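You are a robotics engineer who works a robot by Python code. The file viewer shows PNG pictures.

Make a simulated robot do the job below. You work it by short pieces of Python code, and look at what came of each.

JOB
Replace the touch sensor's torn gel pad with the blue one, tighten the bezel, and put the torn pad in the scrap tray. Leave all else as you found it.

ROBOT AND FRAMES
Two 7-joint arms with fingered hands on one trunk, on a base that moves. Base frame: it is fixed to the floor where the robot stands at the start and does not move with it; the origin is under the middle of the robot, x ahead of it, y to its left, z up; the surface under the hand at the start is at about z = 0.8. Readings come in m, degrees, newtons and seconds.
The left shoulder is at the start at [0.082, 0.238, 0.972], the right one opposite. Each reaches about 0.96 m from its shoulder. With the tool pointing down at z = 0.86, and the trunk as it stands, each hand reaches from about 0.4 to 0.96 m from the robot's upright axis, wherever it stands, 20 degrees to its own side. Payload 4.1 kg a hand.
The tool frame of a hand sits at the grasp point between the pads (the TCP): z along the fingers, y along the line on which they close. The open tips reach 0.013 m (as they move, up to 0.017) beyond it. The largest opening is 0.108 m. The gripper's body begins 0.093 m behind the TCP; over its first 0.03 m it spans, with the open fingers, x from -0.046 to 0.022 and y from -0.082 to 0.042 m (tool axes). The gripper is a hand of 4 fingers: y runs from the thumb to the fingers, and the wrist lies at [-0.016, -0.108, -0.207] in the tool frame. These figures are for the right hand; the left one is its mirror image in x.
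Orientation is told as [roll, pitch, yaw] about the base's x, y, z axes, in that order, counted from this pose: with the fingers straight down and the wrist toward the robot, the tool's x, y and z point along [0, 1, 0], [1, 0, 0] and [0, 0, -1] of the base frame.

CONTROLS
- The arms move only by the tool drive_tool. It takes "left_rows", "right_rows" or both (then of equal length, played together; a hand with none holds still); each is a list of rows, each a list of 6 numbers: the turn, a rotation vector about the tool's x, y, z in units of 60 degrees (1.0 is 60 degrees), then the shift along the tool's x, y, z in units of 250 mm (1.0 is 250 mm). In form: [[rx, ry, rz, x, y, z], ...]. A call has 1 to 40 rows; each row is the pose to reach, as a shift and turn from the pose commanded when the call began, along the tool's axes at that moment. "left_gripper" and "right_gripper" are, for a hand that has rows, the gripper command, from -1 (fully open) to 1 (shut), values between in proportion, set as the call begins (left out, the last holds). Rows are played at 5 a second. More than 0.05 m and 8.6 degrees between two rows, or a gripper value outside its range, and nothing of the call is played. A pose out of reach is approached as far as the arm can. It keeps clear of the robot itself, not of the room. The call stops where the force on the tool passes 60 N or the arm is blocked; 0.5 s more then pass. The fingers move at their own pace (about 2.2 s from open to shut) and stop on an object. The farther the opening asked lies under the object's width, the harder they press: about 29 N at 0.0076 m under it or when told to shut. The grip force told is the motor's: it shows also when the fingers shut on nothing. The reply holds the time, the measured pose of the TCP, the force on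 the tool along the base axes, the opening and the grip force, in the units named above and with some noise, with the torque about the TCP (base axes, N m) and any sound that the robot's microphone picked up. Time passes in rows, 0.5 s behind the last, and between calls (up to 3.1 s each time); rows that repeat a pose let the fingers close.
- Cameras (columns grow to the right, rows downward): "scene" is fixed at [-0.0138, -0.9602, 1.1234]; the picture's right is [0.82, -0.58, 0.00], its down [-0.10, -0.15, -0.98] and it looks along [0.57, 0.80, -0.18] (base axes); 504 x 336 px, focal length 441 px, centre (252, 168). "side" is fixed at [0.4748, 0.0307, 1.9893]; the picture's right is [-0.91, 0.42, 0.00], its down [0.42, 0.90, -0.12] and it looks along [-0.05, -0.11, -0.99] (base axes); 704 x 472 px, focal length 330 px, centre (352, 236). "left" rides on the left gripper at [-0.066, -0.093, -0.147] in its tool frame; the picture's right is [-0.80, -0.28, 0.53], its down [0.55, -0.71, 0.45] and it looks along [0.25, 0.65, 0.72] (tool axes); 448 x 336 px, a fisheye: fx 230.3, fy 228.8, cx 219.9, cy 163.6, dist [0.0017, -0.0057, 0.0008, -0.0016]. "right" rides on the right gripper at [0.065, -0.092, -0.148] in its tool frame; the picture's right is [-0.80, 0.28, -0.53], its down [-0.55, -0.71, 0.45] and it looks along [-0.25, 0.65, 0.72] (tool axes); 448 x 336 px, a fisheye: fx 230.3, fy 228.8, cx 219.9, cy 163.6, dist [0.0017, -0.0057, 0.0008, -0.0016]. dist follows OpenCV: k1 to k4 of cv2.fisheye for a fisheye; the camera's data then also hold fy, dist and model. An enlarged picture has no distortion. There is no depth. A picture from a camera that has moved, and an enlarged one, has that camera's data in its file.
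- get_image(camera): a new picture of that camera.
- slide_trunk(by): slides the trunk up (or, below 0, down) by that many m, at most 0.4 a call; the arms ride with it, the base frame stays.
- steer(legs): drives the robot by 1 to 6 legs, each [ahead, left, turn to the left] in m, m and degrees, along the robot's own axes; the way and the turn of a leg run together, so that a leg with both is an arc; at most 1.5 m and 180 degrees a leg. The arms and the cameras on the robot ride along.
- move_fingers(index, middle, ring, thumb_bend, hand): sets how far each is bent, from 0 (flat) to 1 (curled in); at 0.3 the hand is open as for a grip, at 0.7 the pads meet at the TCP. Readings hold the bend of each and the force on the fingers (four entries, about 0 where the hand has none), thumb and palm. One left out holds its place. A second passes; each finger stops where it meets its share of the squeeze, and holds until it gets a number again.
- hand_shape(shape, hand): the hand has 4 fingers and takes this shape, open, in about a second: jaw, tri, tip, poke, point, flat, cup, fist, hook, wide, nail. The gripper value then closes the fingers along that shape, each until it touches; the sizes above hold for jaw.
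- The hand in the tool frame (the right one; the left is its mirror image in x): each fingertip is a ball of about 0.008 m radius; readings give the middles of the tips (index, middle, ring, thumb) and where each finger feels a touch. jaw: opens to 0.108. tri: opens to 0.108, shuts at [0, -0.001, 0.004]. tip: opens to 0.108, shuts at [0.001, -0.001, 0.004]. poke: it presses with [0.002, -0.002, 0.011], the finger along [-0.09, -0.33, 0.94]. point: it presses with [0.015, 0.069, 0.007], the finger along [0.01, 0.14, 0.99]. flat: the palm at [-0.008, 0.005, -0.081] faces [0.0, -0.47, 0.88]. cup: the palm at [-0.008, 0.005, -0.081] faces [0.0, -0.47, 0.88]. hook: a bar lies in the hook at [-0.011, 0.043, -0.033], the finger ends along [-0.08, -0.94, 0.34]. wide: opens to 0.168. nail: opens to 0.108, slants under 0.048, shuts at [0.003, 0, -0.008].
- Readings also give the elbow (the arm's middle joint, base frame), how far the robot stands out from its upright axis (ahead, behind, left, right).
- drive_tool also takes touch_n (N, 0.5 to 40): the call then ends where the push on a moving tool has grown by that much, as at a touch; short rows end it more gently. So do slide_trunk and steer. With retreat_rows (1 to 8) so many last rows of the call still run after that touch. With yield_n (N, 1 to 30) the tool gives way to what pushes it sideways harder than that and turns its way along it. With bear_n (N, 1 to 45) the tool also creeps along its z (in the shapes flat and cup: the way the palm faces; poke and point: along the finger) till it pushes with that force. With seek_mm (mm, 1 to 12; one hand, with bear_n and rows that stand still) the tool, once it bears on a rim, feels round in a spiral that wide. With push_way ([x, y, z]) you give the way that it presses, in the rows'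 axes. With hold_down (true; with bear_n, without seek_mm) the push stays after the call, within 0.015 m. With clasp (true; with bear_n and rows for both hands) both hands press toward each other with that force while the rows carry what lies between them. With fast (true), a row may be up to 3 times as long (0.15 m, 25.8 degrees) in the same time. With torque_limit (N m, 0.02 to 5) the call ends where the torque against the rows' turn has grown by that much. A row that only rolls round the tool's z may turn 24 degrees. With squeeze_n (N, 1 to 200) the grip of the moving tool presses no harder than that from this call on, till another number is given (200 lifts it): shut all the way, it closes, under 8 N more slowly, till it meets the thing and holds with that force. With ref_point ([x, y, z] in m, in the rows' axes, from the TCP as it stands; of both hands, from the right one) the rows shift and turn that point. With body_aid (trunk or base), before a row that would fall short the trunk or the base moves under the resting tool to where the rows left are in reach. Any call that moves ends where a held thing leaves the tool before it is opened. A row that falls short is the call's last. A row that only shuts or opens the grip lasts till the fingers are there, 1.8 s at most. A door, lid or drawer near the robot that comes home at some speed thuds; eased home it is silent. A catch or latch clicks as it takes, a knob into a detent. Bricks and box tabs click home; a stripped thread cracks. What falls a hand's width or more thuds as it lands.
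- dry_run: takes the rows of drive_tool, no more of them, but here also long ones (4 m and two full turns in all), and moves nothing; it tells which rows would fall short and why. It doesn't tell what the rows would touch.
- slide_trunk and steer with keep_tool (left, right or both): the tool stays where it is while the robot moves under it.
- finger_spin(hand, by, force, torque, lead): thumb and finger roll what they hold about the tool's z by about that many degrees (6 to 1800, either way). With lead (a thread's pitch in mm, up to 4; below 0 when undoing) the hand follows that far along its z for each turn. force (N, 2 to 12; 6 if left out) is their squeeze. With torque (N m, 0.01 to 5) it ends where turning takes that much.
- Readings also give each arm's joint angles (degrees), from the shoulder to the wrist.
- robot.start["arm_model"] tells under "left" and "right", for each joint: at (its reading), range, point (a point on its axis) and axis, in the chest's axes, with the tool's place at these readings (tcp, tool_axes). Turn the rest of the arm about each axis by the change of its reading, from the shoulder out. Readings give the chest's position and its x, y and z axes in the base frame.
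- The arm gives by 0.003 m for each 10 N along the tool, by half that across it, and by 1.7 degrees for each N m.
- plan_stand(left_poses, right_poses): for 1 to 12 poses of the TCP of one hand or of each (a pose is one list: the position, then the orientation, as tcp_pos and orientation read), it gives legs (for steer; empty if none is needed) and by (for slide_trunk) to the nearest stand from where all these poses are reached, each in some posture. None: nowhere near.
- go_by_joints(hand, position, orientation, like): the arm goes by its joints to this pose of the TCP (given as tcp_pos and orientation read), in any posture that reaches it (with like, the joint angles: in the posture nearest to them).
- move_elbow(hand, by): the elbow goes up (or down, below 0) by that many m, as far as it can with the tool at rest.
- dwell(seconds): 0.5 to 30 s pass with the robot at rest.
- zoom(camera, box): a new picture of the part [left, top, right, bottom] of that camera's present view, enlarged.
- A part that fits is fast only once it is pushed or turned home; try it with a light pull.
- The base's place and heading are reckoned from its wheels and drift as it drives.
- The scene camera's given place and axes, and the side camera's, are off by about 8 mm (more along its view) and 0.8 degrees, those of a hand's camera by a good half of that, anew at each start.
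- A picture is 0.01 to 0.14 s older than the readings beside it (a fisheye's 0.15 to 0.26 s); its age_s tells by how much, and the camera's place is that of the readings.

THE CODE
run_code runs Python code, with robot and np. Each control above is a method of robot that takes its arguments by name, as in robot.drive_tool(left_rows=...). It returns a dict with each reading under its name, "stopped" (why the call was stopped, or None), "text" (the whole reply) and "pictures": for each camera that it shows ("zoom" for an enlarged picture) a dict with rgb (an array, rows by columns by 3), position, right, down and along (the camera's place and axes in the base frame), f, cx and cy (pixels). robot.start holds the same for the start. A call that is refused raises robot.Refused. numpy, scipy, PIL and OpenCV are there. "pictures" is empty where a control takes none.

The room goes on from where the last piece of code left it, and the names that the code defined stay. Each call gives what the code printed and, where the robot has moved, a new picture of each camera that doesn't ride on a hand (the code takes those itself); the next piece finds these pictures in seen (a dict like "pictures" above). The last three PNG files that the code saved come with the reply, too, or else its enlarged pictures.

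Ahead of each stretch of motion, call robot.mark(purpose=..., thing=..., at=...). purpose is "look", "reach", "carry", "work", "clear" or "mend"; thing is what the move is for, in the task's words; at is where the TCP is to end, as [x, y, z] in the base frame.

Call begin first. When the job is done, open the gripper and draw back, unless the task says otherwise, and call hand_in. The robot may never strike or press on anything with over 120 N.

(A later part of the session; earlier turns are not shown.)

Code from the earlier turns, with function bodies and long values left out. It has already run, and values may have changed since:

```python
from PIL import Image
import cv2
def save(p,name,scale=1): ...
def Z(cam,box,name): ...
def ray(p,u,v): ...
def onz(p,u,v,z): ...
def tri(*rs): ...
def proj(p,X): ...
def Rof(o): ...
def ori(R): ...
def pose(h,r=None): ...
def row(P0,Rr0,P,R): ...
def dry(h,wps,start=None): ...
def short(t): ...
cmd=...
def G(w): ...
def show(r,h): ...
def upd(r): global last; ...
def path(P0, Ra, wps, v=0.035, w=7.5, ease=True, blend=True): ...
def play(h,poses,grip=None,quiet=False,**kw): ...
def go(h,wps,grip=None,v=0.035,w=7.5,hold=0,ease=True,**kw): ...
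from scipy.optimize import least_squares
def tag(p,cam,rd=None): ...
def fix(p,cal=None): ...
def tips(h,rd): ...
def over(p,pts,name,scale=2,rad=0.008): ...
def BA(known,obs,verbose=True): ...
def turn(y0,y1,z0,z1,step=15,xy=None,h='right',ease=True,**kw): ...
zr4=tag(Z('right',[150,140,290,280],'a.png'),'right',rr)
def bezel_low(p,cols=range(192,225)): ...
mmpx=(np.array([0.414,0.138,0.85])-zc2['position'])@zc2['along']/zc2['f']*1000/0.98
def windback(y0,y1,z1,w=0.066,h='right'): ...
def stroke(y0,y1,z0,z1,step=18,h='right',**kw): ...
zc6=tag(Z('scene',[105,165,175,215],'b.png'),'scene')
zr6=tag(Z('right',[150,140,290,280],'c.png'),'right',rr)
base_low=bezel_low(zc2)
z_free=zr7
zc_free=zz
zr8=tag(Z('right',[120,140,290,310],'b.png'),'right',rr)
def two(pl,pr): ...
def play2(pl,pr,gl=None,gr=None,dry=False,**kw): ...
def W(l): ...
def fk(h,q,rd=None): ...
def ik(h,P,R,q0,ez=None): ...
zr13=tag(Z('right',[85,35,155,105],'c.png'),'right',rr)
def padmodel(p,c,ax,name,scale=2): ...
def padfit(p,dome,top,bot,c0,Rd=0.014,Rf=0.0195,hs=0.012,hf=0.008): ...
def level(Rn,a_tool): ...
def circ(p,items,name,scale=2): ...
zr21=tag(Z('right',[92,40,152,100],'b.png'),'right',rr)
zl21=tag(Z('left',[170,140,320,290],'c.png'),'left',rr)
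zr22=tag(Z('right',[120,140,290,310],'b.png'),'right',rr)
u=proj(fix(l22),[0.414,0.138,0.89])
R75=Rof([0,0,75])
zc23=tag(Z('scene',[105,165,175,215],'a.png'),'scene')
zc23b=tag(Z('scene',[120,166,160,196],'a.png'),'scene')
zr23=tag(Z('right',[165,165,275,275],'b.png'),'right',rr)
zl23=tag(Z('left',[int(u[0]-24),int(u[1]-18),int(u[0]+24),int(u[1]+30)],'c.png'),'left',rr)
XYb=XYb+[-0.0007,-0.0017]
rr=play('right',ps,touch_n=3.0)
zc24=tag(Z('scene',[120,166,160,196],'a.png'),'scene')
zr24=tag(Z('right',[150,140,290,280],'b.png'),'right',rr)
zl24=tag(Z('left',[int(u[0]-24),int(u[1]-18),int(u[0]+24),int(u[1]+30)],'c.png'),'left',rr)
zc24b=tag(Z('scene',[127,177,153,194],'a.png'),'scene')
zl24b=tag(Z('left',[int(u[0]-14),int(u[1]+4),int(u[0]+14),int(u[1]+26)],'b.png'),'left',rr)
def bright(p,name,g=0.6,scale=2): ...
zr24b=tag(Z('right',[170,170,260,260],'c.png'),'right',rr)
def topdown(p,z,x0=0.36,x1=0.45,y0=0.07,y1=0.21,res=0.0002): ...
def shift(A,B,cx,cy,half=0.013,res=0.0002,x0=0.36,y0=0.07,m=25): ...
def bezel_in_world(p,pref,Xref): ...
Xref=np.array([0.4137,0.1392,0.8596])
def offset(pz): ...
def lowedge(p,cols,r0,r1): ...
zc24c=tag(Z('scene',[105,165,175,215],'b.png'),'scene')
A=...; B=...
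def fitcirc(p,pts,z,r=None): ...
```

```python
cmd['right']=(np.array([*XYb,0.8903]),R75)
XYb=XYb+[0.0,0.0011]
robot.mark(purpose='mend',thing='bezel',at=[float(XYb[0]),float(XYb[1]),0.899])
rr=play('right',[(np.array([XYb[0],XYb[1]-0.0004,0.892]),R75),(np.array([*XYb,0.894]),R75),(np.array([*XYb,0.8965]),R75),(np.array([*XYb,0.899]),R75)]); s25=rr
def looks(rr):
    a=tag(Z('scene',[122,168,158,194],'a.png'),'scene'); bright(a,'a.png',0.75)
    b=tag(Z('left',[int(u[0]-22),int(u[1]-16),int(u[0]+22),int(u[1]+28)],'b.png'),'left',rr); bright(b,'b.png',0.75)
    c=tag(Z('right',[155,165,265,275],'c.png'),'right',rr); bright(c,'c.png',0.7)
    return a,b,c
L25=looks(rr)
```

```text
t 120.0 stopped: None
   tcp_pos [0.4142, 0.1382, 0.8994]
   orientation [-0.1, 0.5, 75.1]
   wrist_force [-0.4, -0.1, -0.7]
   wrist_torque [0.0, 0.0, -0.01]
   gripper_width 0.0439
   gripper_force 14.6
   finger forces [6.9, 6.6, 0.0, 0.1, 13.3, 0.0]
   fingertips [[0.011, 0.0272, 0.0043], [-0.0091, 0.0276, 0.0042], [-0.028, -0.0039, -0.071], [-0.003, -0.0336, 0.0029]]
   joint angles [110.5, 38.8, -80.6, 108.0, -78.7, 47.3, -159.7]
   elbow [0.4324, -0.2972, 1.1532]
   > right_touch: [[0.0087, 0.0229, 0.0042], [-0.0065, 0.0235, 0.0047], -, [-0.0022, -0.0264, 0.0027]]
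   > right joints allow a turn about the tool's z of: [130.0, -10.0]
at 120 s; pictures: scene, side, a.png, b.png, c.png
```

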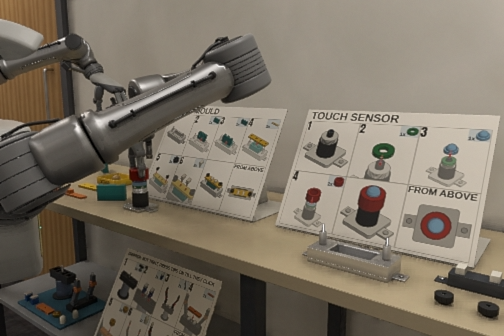

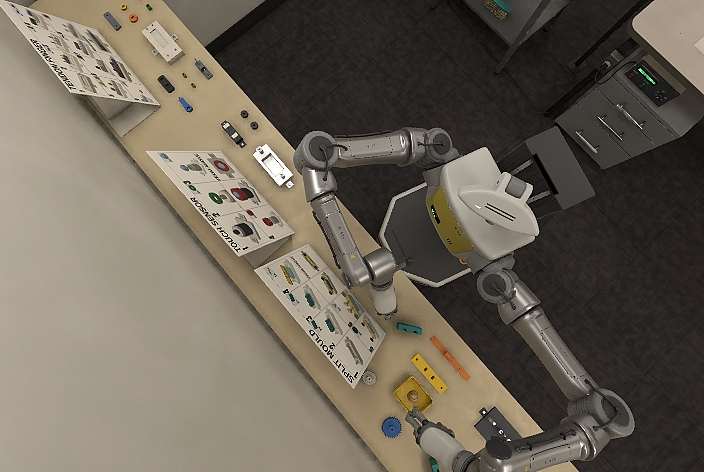

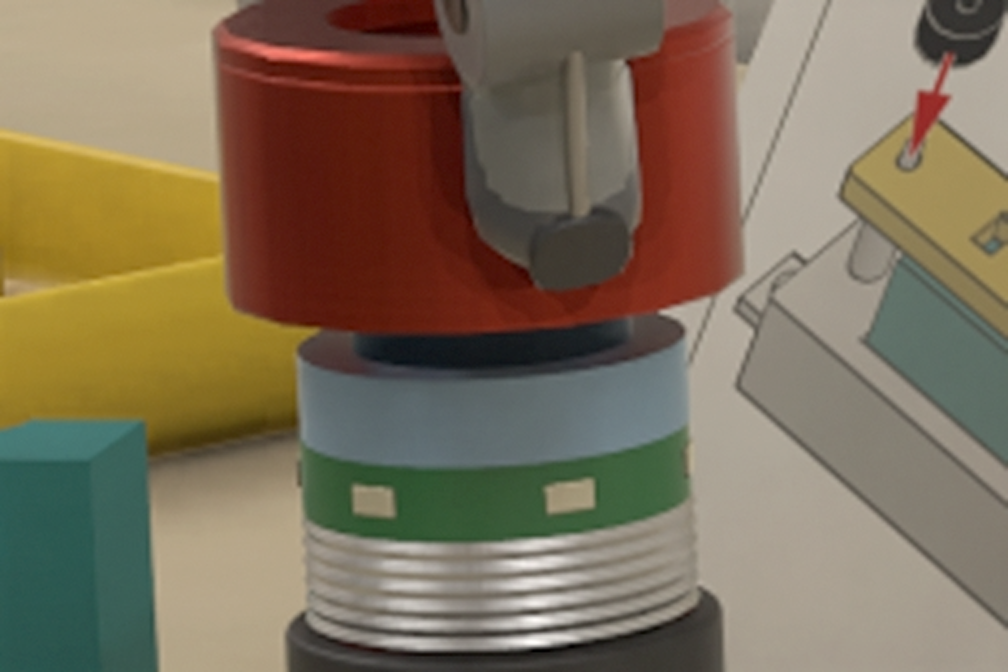

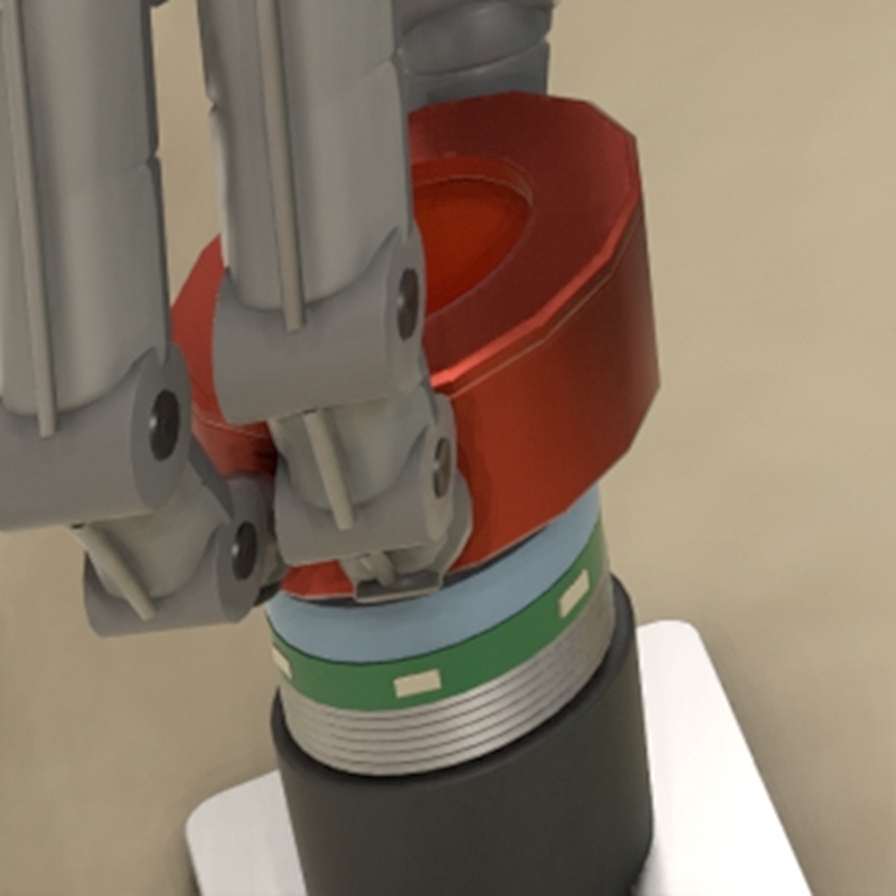

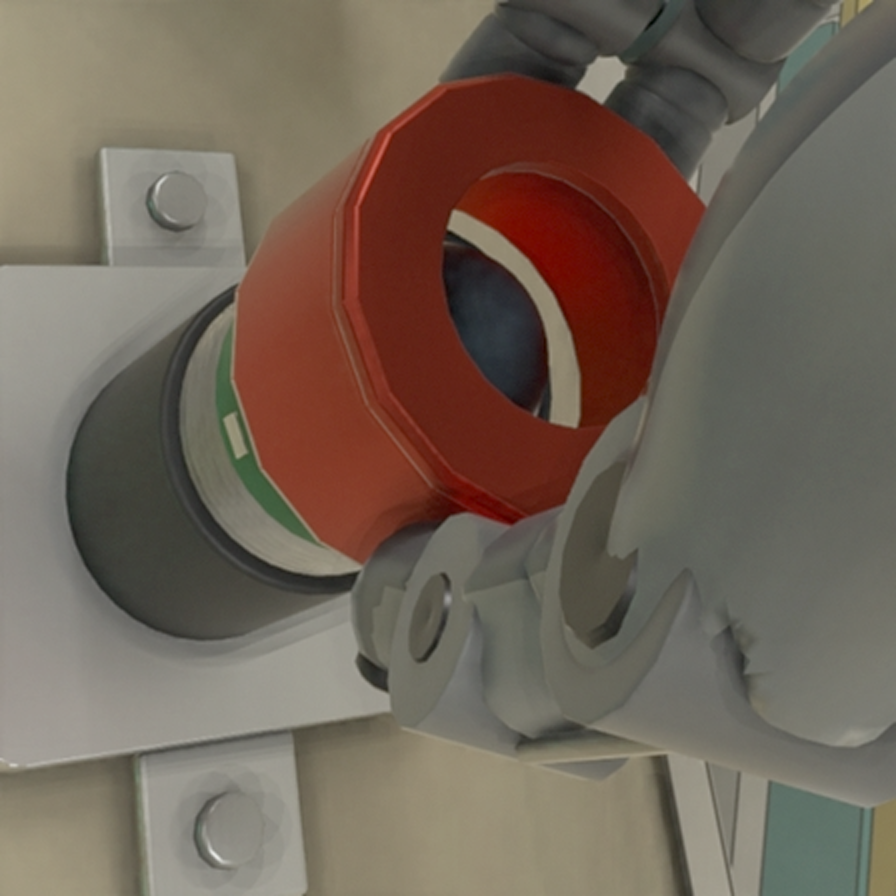

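```python
from scipy.ndimage import map_coordinates, gaussian_filter
def projN(p,X):
    D=np.atleast_2d(X)-p['position']; z=D@p['along']
    return np.stack([p['cx']+p['f']*(D@p['right'])/z,p['cy']+p['f']*(D@p['down'])/z],1)
def ring_pts(c,ax,r,ang,ngon=None,ph=0):
    ax=ax/np.linalg.norm(ax); e1=np.array([1,0,0.])-ax*ax[0]; e1/=np.linalg.norm(e1); e2=np.cross(ax,e1)
    a=np.radians(ang); rr_=r*np.ones_like(a)
    if ngon: s=2*np.pi/ngon; rr_=r*np.cos(s/2)/np.cos(((a-ph)%s)-s/2)
    return c+rr_[:,None]*(np.cos(a)[:,None]*e1+np.sin(a)[:,None]*e2)
names=['bx','by','bz','tx','ty','ph','Rb','Hb','Rin','Rtop','px','py','Rp','zpt','zpb','gx','gy','zgb','Rt','ztb','Rbody','zbase','u0','v0','u1','v1','u2','v2']
x0=dict(bx=0.4135,by=0.1385,bz=0.8805,tx=0,ty=0,ph=0.1,Rb=0.0262,Hb=0.0272,Rin=0.0205,Rtop=0.015,px=0.4137,py=0.1392,Rp=0.0195,zpt=0.874,zpb=0.866,gx=0.4137,gy=0.1392,zgb=0.8588,Rt=0.0195,ztb=0.848,Rbody=0.0223,zbase=0.807,u0=0,v0=0,u1=0,v1=0,u2=0,v2=0)
def curve(m,k,ang):
    ab=np.array([m['tx'],m['ty'],1.]); ab/=np.linalg.norm(ab); b=np.array([m['bx'],m['by'],m['bz']]); Zv=np.array([0,0,1.])
    if k=='bb': return ring_pts(b,ab,m['Rb'],ang,16,m['ph'])
    if k=='bt': return ring_pts(b+ab*(m['Hb']-0.0004),ab,m['Rb']-0.0003,ang,16,m['ph'])
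    if k=='bi': return ring_pts(b,ab,m['Rin'],ang)
    if k=='bh': return ring_pts(b+ab*m['Hb'],ab,m['Rtop'],ang)
    if k=='pt': return ring_pts(np.array([m['px'],m['py'],m['zpt']]),Zv,m['Rp'],ang)
    if k=='pb': return ring_pts(np.array([m['px'],m['py'],m['zpb']]),Zv,m['Rp'],ang)
    if k=='gb': return ring_pts(np.array([m['gx'],m['gy'],m['zgb']]),Zv,m['Rp'],ang)
    if k=='tb': return ring_pts(np.array([0.4137,0.1392,m['ztb']]),Zv,m['Rt'],ang)
    if k=='base': return ring_pts(np.array([0.4137,0.1392,m['zbase']]),Zv,m['Rbody'],ang)
# hand-picked edge points (2x pictures)
PK=[{'bb':[(245,313),(300,326),(380,333),(440,334),(520,331),(600,322),(690,302),(730,283)],'bt':[(222,18),(240,6)],
     'pt':[(310,364),(350,373),(450,380),(550,374),(640,356),(675,342)],'pb':[(315,449),(380,464),(480,468),(580,459),(660,440)],
     'gb':[(320,527),(380,538),(480,541),(580,532),(660,513)],'tb':[(320,630),(380,646),(480,650),(580,641),(670,618)]},
    {'bb':[(300,596),(335,597),(480,563),(530,536),(575,503),(610,470),(645,420)],'bt':[(440,104),(490,94),(545,95),(615,118),(185,296),(205,255)],
     'bh':[(440,155),(500,160),(530,185),(515,238),(470,282)],
     'pb':[(280,640),(320,659),(380,662),(450,645),(520,610),(570,566),(592,532)],'gb':[(300,692),(350,710),(420,708),(490,682),(560,634),(598,588)],
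     'tb':[(300,742),(350,770),(420,772),(500,748),(570,700),(605,655)]},
    {'bb':[(237,310),(234,360),(245,425),(285,503),(340,552)],'bt':[(410,106),(470,78),(550,85),(620,120),(685,185)],
     'bi':[(470,218),(510,246),(540,280),(565,325),(578,375),(580,410)],'bh':[(447,230),(445,280),(465,345),(500,390),(550,424),(490,170),(540,162),(600,190),(650,255)],
     'gb':[(219,360),(217,410),(235,460),(265,503),(300,533)],'tb':[(215,312),(185,375),(181,440),(205,500),(250,548),(310,574)],
     'base':[(85,410),(68,480),(80,550),(130,614),(200,637)]}]
def nearest(p,m,k,uv,sh):
    ang=np.arange(0,360,1.0); Q=projN(p,curve(m,k,ang))+sh; Qn=np.roll(Q,-1,0); out=[];nr=[]
    for q in uv:
        d=Qn-Q; t=np.clip(((q-Q)*d).sum(1)/(d*d).sum(1),0,1); e=q-(Q+t[:,None]*d); i=np.argmin((e*e).sum(1))
        n=np.array([d[i,1],-d[i,0]]);n/=np.linalg.norm(n); out.append(e[i]@n); nr.append(n)
    return np.array(out),np.array(nr)
def edgefit(Ls,PK,x0,free):
    ps=[fix(p) for p in Ls]; x0=dict(x0)
    sig={k:(0.002 if k[0] in 'bpg' else 0.0007) for k in names}; sig.update(tx=0.03,ty=0.03,ph=1,Hb=0.001,zpt=0.0002,px=0.001,py=0.001,gx=0.001,gy=0.001,zbase=0.002,Rin=0.002)
    for k in names[-6:]: sig[k]=15
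    pts=[{k:np.array(v,float)/2-0.25 for k,v in d.items()} for d in PK]
    def M(x): m=dict(x0); m.update(zip(free,x)); return m
    def res(x):
        m=M(x); out=[(m[k]-x0[k])/sig[k] for k in free]
        for i,p in enumerate(ps):
            for k,uv in pts[i].items(): out+=list(nearest(p,m,k,uv,np.array([m['u%d'%i],m['v%d'%i]]))[0]/0.7)
        return np.array(out)
    xs=[sig[k]*0.1 for k in free]
    s=least_squares(res,[x0[k] for k in free],x_scale=xs,loss='soft_l1',max_nfev=25); m=M(s.x)
    for i,p in enumerate(ps):
        I=gaussian_filter(p['rgb'].astype(float)**0.7,(0.8,0.8,0))
        for k,uv in pts[i].items():
            e,nr=nearest(p,m,k,uv,np.array([m['u%d'%i],m['v%d'%i]]))
            for j in range(len(uv)):
                t=np.arange(-3,3.01,0.1); P=uv[j]+t[:,None]*nr[j]
                prof=np.stack([map_coordinates(I[...,c],[P[:,1],P[:,0]],order=3) for c in range(3)],1)
                g=np.linalg.norm(np.gradient(prof,axis=0),axis=1); a=np.argmax(g)
                if 2<a<len(t)-3: uv[j]=P[a]
    s=least_squares(res,s.x,x_scale=xs,loss='soft_l1',max_nfev=25); m=M(s.x)
    sd=np.sqrt(np.diag(np.linalg.inv(s.jac.T@s.jac)))
    print({k:(round(m[k]*(1 if k[0] in 'uv' or k=='ph' else 1000),2),round(d*(1 if k[0] in 'uv' or k=='ph' else 1000),2)) for k,d in zip(free,sd)}); print('rms',np.sqrt(np.mean(s.fun[len(free):]**2))*0.7)
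    for i,p in enumerate(ps):
        im=cv2.resize(((p['rgb']/255.)**0.75*255).astype(np.uint8),None,fx=2,fy=2,interpolation=cv2.INTER_CUBIC)
        for k in pts[i]:
            for q in projN(p,curve(m,k,np.arange(0,360,4.0)))+[m['u%d'%i],m['v%d'%i]]: cv2.circle(im,(int(q[0]*2+1),int(q[1]*2+1)),1,(0,255,255),-1)
            for q in pts[i][k]: cv2.circle(im,(int(q[0]*2+1),int(q[1]*2+1)),3,(255,255,0),1)
        Image.fromarray(im).save('abc'[i]+'.png')
    return m
m25=edgefit(L25,PK,x0,names)
```

```text
{'bx': (np.float64(413.07), np.float64(0.15)), 'by': (np.float64(137.18), np.float64(0.13)), 'bz': (np.float64(880.51), np.float64(0.31)), 'tx': (np.float64(2.05), np.float64(5.17)), 'ty': (np.float64(5.78), np.float64(3.53)), 'ph': (np.float64(0.12), np.float64(0.02)), 'Rb': (np.float64(25.73), np.float64(0.11)), 'Hb': (np.float64(28.65), np.float64(0.16)), 'Rin': (np.float64(21.51), np.float64(0.22)), 'Rtop': (np.float64(14.66), np.float64(0.11)), 'px': (np.float64(413.76), np.float64(0.13)), 'py': (np.float64(138.62), np.float64(0.16)), 'Rp': (np.float64(19.2), np.float64(0.12)), 'zpt': (np.float64(874.18), np.float64(0.28)), 'zpb': (np.float64(865.16), np.float64(0.29)), 'gx': (np.float64(413.81), np.float64(0.14)), 'gy': (np.float64(139.31), np.float64(0.13)), 'zgb': (np.float64(857.29), np.float64(0.29)), 'Rt': (np.float64(19.58), np.float64(0.13)), 'ztb': (np.float64(846.15), np.float64(0.3)), 'Rbody': (np.float64(22.08), np.float64(0.26)), 'zbase': (np.float64(808.37), np.float64(1.02)), 'u0': (np.float64(-0.63), np.float64(0.66)), 'v0': (np.float64(-8.67), np.float64(1.42)), 'u1': (np.float64(-9.44), np.float64(0.46)), 'v1': (np.float64(-1.55), np.float64(1.02)), 'u2': (np.float64(1.37), np.float64(0.75)), 'v2': (np.float64(5.95), np.float64(0.54))}
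rms 0.9065636257498652
at 120 s; pictures: a.png, b.png, c.png
```

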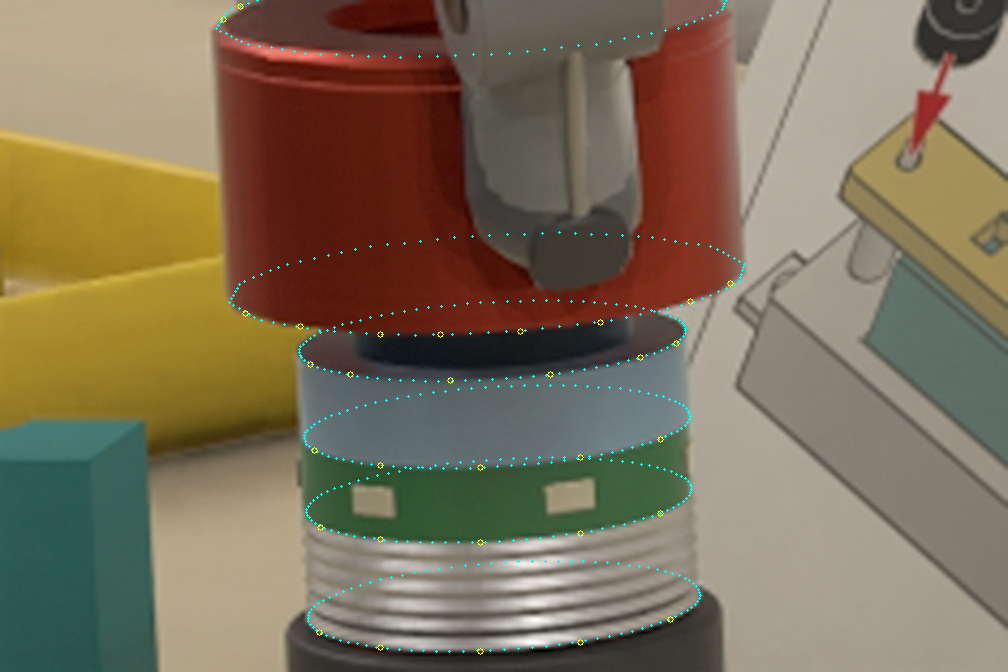

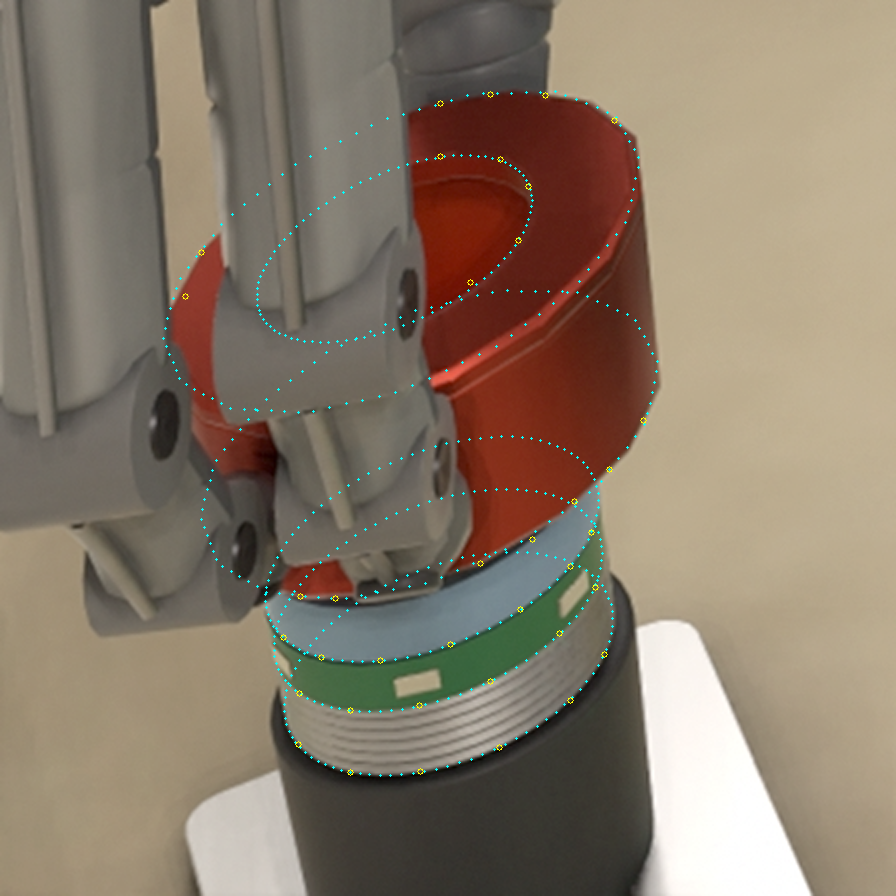

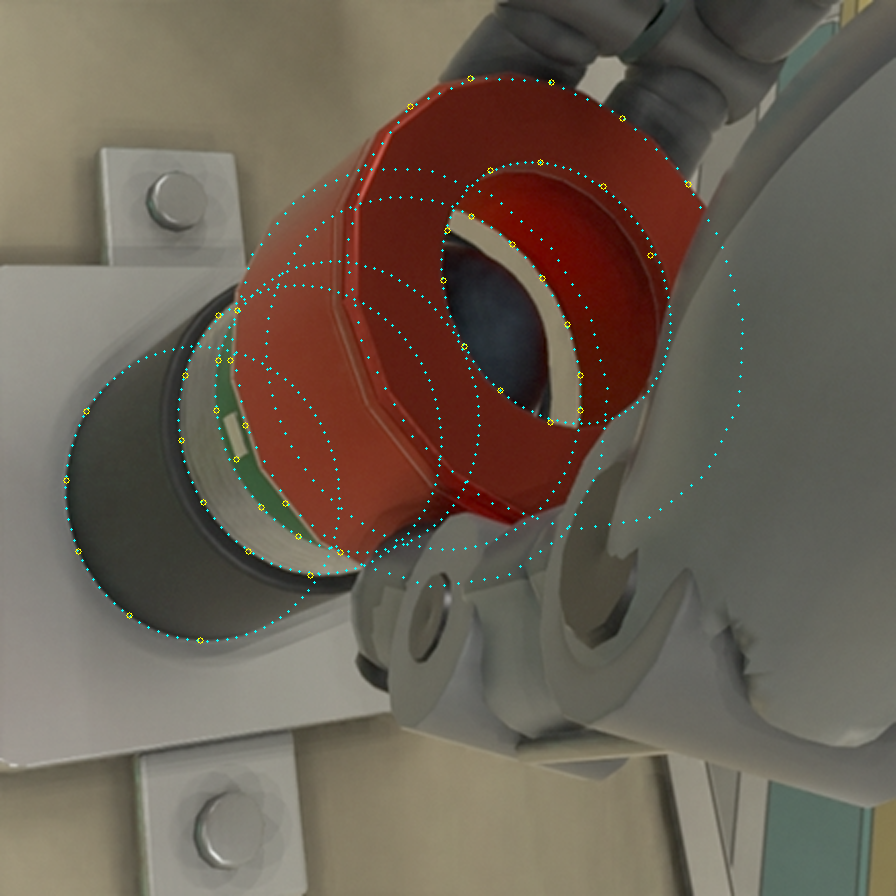

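```python
# angles of the picked points per camera and curve
ANG=[]
for i,p in enumerate(L25):
    pf=fix(p); d={}
    for k,v in PK[i].items():
        ang=np.arange(0,360,1.0); Q=projN(pf,curve(m25,k,ang))+[m25['u%d'%i],m25['v%d'%i]]
        d[k]=np.array([ang[np.argmin(((Q-(np.array(q)/2-0.25))**2).sum(1))] for q in v])
    ANG.append(d)
def autofit(Ls,guess,use,free=('bx','by','bz','tx','ty','ph'),draw=True,tag_=''):
    m=dict(m25); m.update(guess); idx=[i for i,p in enumerate(Ls) if p is not None]; ps={i:fix(Ls[i]) for i in idx}
    for i in idx:
        m['u%d'%i]=m25['u%d'%i]*Ls[i]['f']/L25[i]['f']; m['v%d'%i]=m25['v%d'%i]*Ls[i]['f']/L25[i]['f']
    free=list(free)+[c+str(i) for i in idx for c in 'uv']; m0=dict(m)
    sig={k:0.003 for k in free}; sig.update({k:15 for k in free if k[0] in 'uv'}); sig.update(tx=0.02,ty=0.02,ph=0.2)
    I={i:gaussian_filter(ps[i]['rgb'].astype(float)**0.7,(0.8,0.8,0)) for i in idx}
    for rng in (8,6,4,2.5,2):
        data=[]
        for i in idx:
            for k,a0 in ANG[i].items():
                if k not in use: continue
                a=np.concatenate([a0-4,a0,a0+4]); sh=np.array([m['u%d'%i],m['v%d'%i]])
                Q=projN(ps[i],curve(m,k,a))+sh; T=projN(ps[i],curve(m,k,a+1))-projN(ps[i],curve(m,k,a-1)); N=np.stack([T[:,1],-T[:,0]],1); N/=np.linalg.norm(N,axis=1)[:,None]
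                t=np.arange(-rng,rng+.01,0.1); E=[]
                for q,n in zip(Q,N):
                    P=q+t[:,None]*n; prof=np.stack([map_coordinates(I[i][...,c],[P[:,1],P[:,0]],order=1) for c in range(3)],1)
                    if k[0]=='b' and k!='base': prof=(prof[:,:1]-prof[:,1:2]) if k!='bh' else prof
                    g=gaussian_filter(np.linalg.norm(np.gradient(prof,axis=0),axis=1),4)*np.exp(-0.5*(t/rng)**2); E.append(P[np.argmax(g)])
                data.append((i,k,a,np.array(E),N))
        def res(x):
            mm=dict(m); mm.update(zip(free,x)); out=[(mm[k]-m0[k])/sig[k] for k in free]
            for i,k,a,E,N in data: out+=list((((projN(ps[i],curve(mm,k,a))+[mm['u%d'%i],mm['v%d'%i]])-E)*N).sum(1)/0.7)
            return np.array(out)
        s=least_squares(res,[m[k] for k in free],x_scale=[sig[k]*0.1 for k in free],loss='soft_l1'); m.update(zip(free,s.x))
    print(tag_,{k:round(float(m[k])*(1 if k[0] in 'uv' or k=='ph' else 1000),2) for k in free},'med',round(np.median(np.abs(s.fun))*0.7,2))
    if draw:
      for i in idx:
        p=ps[i]; im=cv2.resize(((p['rgb']/255.)**0.75*255).astype(np.uint8),None,fx=2,fy=2,interpolation=cv2.INTER_CUBIC)
        for k in ANG[i]:
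            if k in use:
                for q in projN(p,curve(m,k,np.arange(0,360,4.0)))+[m['u%d'%i],m['v%d'%i]]: cv2.circle(im,(int(q[0]*2+1),int(q[1]*2+1)),1,(0,255,255),-1)
        Image.fromarray(im).save('abc'[i]+'.png')
    return m
USE=('bb','bt','bh','gb','tb','base')
_=autofit(L25,{},USE,draw=False,tag_='now')
_=autofit((zc_free,None,z_free),dict(bx=0.4135,by=0.1385,bz=0.858),('bb','bt','bh','base'),draw=False,tag_='free')
_=autofit((zc6,None,zr6),dict(bx=0.4135,by=0.139,bz=0.8502),('bb','bt','base'),draw=False,tag_='thread')
_=autofit((zc24,zl24,zr24b),dict(bx=0.413,by=0.136,bz=0.8715),('bb','bt','bh','gb','tb'),draw=False,tag_='second')
_=autofit((zc23b,zl23,zr23),dict(bx=0.414,by=0.1385,bz=0.8742),USE,tag_='first')
```

```text
now {'bx': 413.14, 'by': 137.24, 'bz': 880.59, 'tx': -0.29, 'ty': 2.59, 'ph': 0.12, 'u0': -0.43, 'v0': -8.77, 'u1': -9.44, 'v1': -1.56, 'u2': 1.25, 'v2': 5.9} med 0.19
free {'bx': 413.93, 'by': 137.5, 'bz': 860.23, 'tx': -14.14, 'ty': 1.59, 'ph': 0.09, 'u0': -0.62, 'v0': -0.84, 'u2': -1.29, 'v2': 6.15} med 0.2
thread {'bx': 413.2, 'by': 138.47, 'bz': 853.33, 'tx': -28.01, 'ty': -8.3, 'ph': 0.26, 'u0': 3.46, 'v0': 0.99, 'u2': -3.42, 'v2': 4.19} med 0.18
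second {'bx': 413.57, 'by': 135.65, 'bz': 872.65, 'tx': -1.26, 'ty': 1.65, 'ph': 0.12, 'u0': -0.57, 'v0': -7.56, 'u1': -8.71, 'v1': -1.52, 'u2': -2.11, 'v2': 5.55} med 0.24
first {'bx': 414.94, 'by': 137.95, 'bz': 873.9, 'tx': -17.29, 'ty': 10.91, 'ph': 0.05, 'u0': -0.03, 'v0': -7.77, 'u1': -9.13, 'v1': -2.43, 'u2': -1.61, 'v2': 6.13} med 0.28
at 120 s; pictures: a.png, b.png, c.png
```

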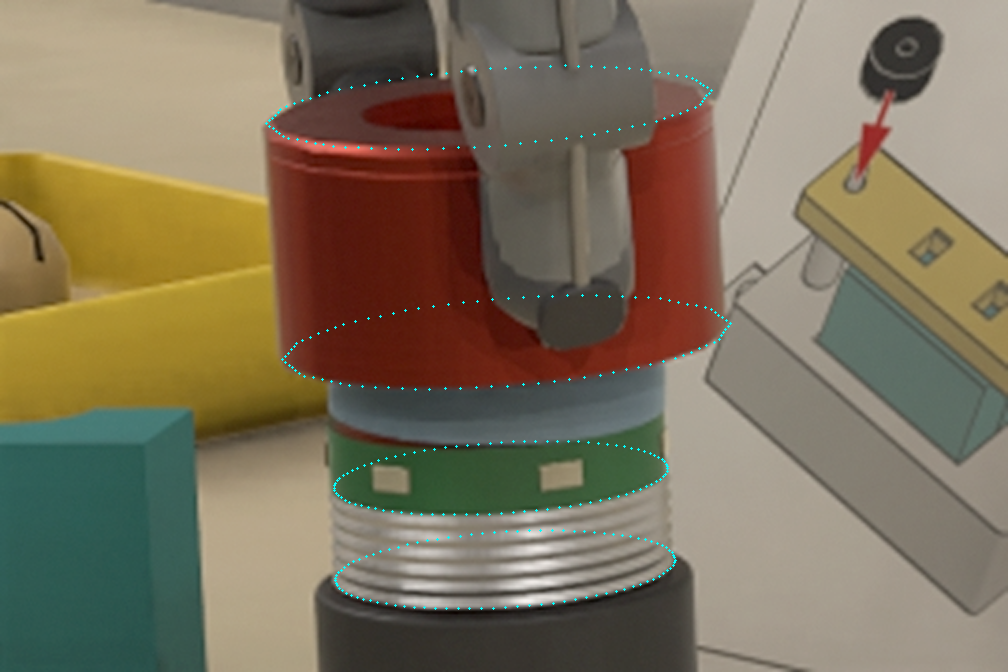

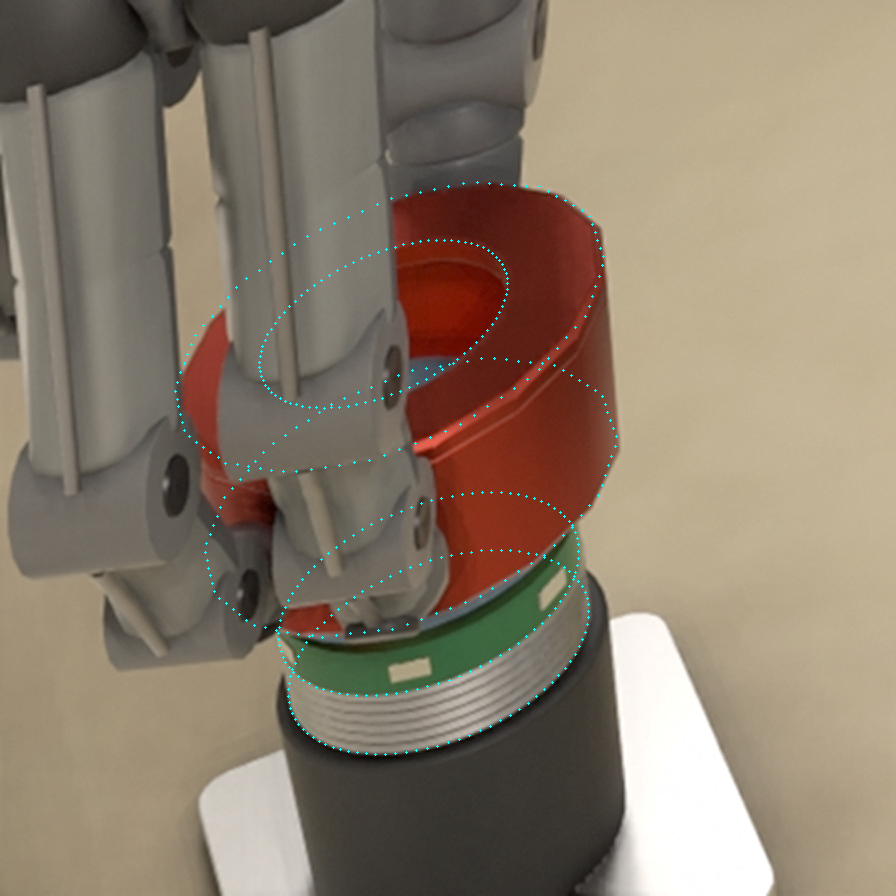

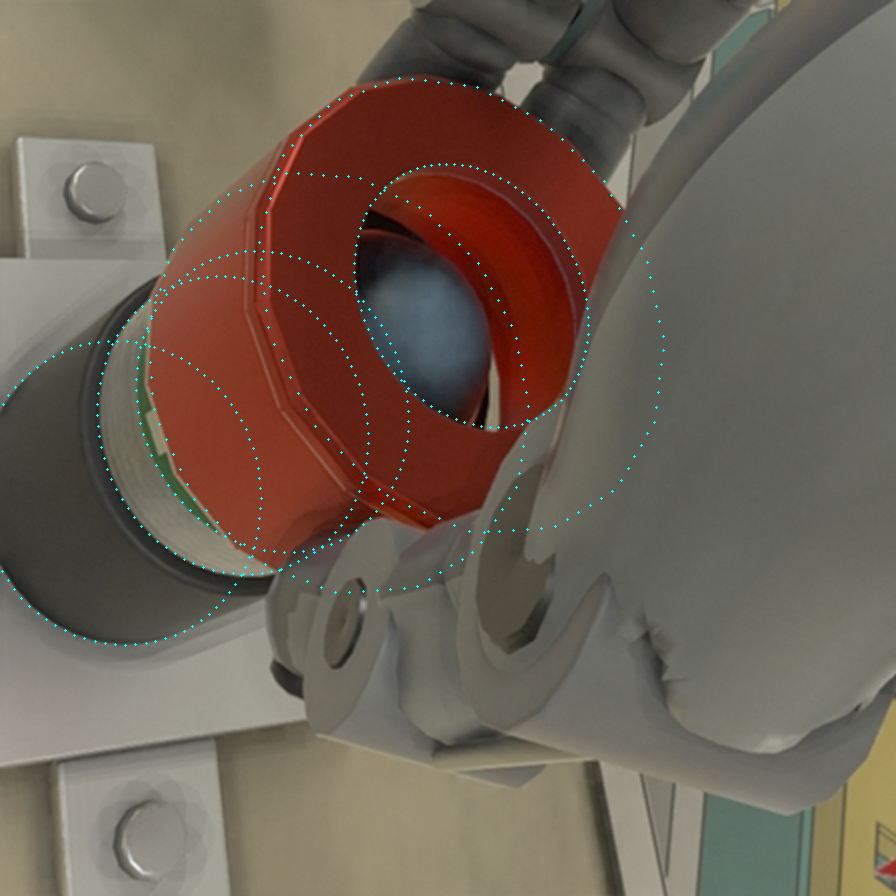

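```python
XYb=XYb+[0.0005,0.0018]; print(XYb)
robot.mark(purpose='carry',thing='bezel',at=[float(XYb[0]),float(XYb[1]),0.875])
rr=play('right',[(np.array([*XYb,0.8975]),R75),(np.array([*XYb,0.8955]),R75)],quiet=True); s26=rr; print(rr['right_tcp_pos'],rr['right_wrist_force'])
L26=looks(rr)
m26=autofit(L26,dict(bx=0.4137,by=0.139,bz=0.877),USE+('pb',),free=('bx','by','bz','tx','ty','ph','px','py'),tag_='now')
```

```text
[0.4157 0.14  ]
[0.4151, 0.1408, 0.8941] [0.7, 0.0, -1.1]
now {'bx': 414.45, 'by': 139.41, 'bz': 877.19, 'tx': -9.13, 'ty': -0.26, 'ph': 0.12, 'px': 413.77, 'py': 138.67, 'u0': -0.39, 'v0': -8.5, 'u1': -8.67, 'v1': -2.08, 'u2': -4.96, 'v2': 6.34} med 0.22
at 121 s; pictures: scene, side, a.png, b.png, c.png
```

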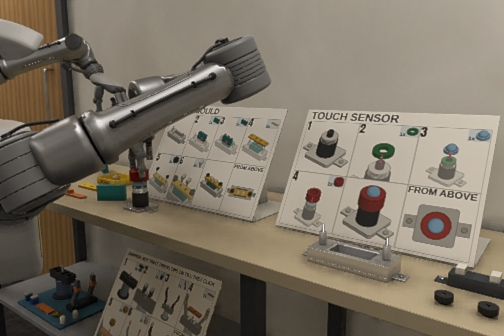

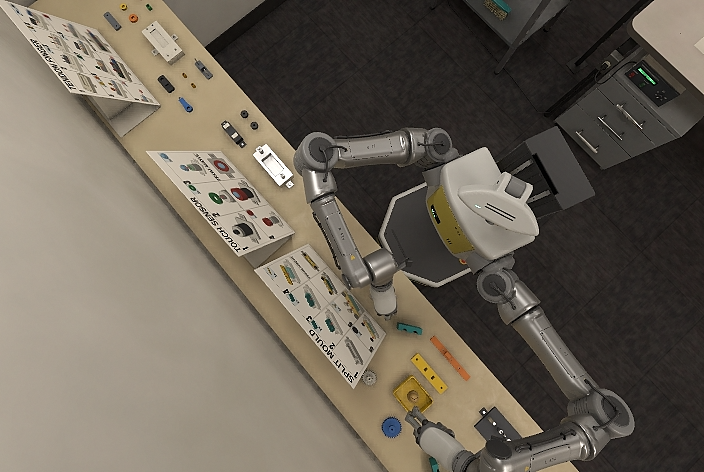

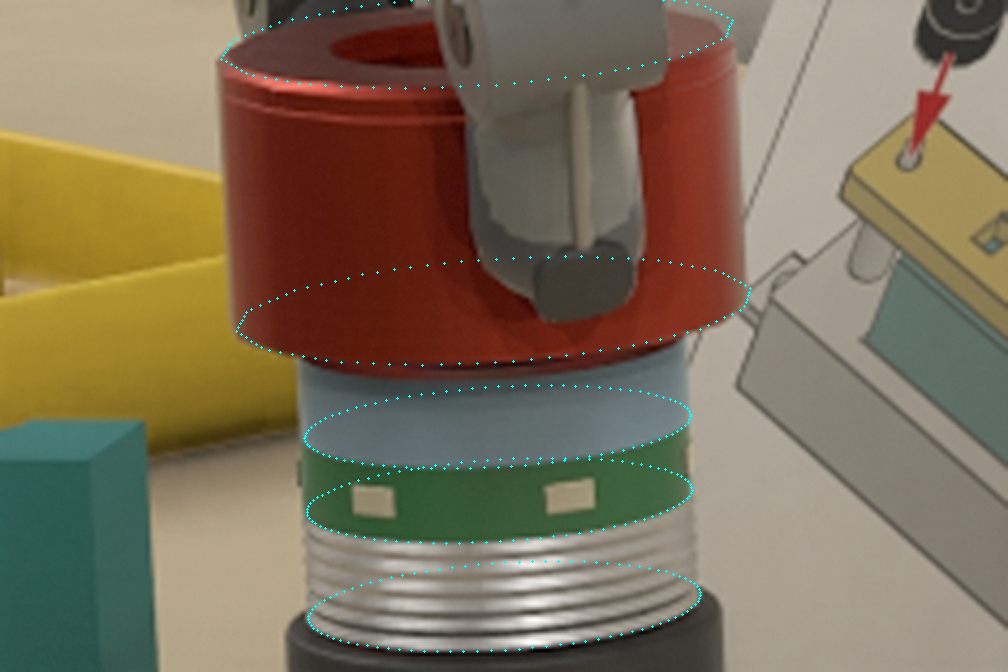

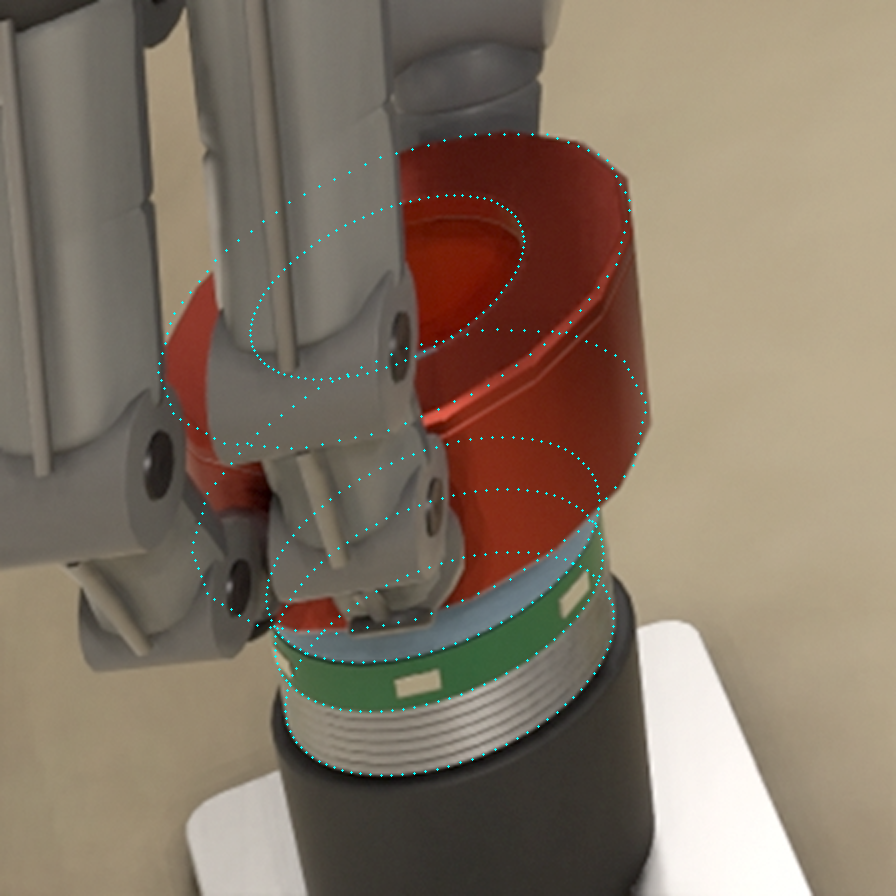

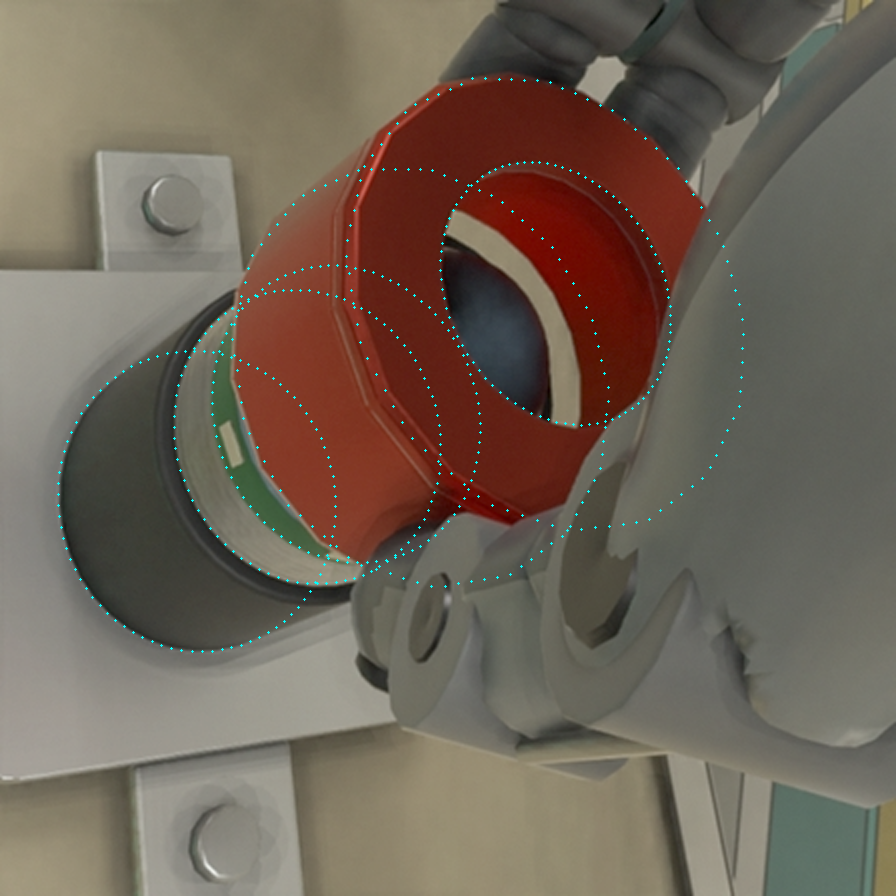

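```python
XYb=XYb+[-0.0006,-0.0004]
zs_=[0.895,0.8935,0.892,0.8905,0.889,0.887,0.885,0.883,0.881,0.879,0.8775,0.876,0.8745,0.873,0.872]
rr=play('right',[(np.array([*XYb,z]),R75) for z in zs_],touch_n=2.5); s27=rr
L27=looks(rr)
```

```text
t 124.5 stopped: stopped in row 15 (right hand): the force on the tool changed by as much as was asked; the commanded pose now lies on the row's line, as far along as the tool got
   tcp_pos [0.4141, 0.1392, 0.8748]
   orientation [-0.1, 0.4, 75.1]
   wrist_force [0.8, 1.5, -0.7]
   wrist_torque [0.02, -0.01, -0.01]
   gripper_width 0.043
   gripper_force 15.3
   finger forces [8.0, 8.1, 0.0, 0.1, 13.1, 0.1]
   fingertips [[0.011, 0.0272, 0.0043], [-0.0091, 0.0276, 0.0042], [-0.028, -0.0039, -0.071], [-0.003, -0.0336, 0.0029]]
   joint angles [108.9, 37.7, -82.1, 108.8, -82.3, 45.5, -157.6]
   elbow [0.4374, -0.2909, 1.1416]
   > right_touch: [[0.0086, 0.023, 0.0047], [-0.0065, 0.0233, 0.0038], -, [-0.0024, -0.0273, 0.0034]]
   > right joints allow a turn about the tool's z of: [130.0, -10.0]
   > stopped in row 15 (right hand): the force on the tool changed by as much as was asked; the commanded pose now lies on the row's line, as far along as the tool got
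at 124 s; pictures: scene, side, a.png, b.png, c.png
```

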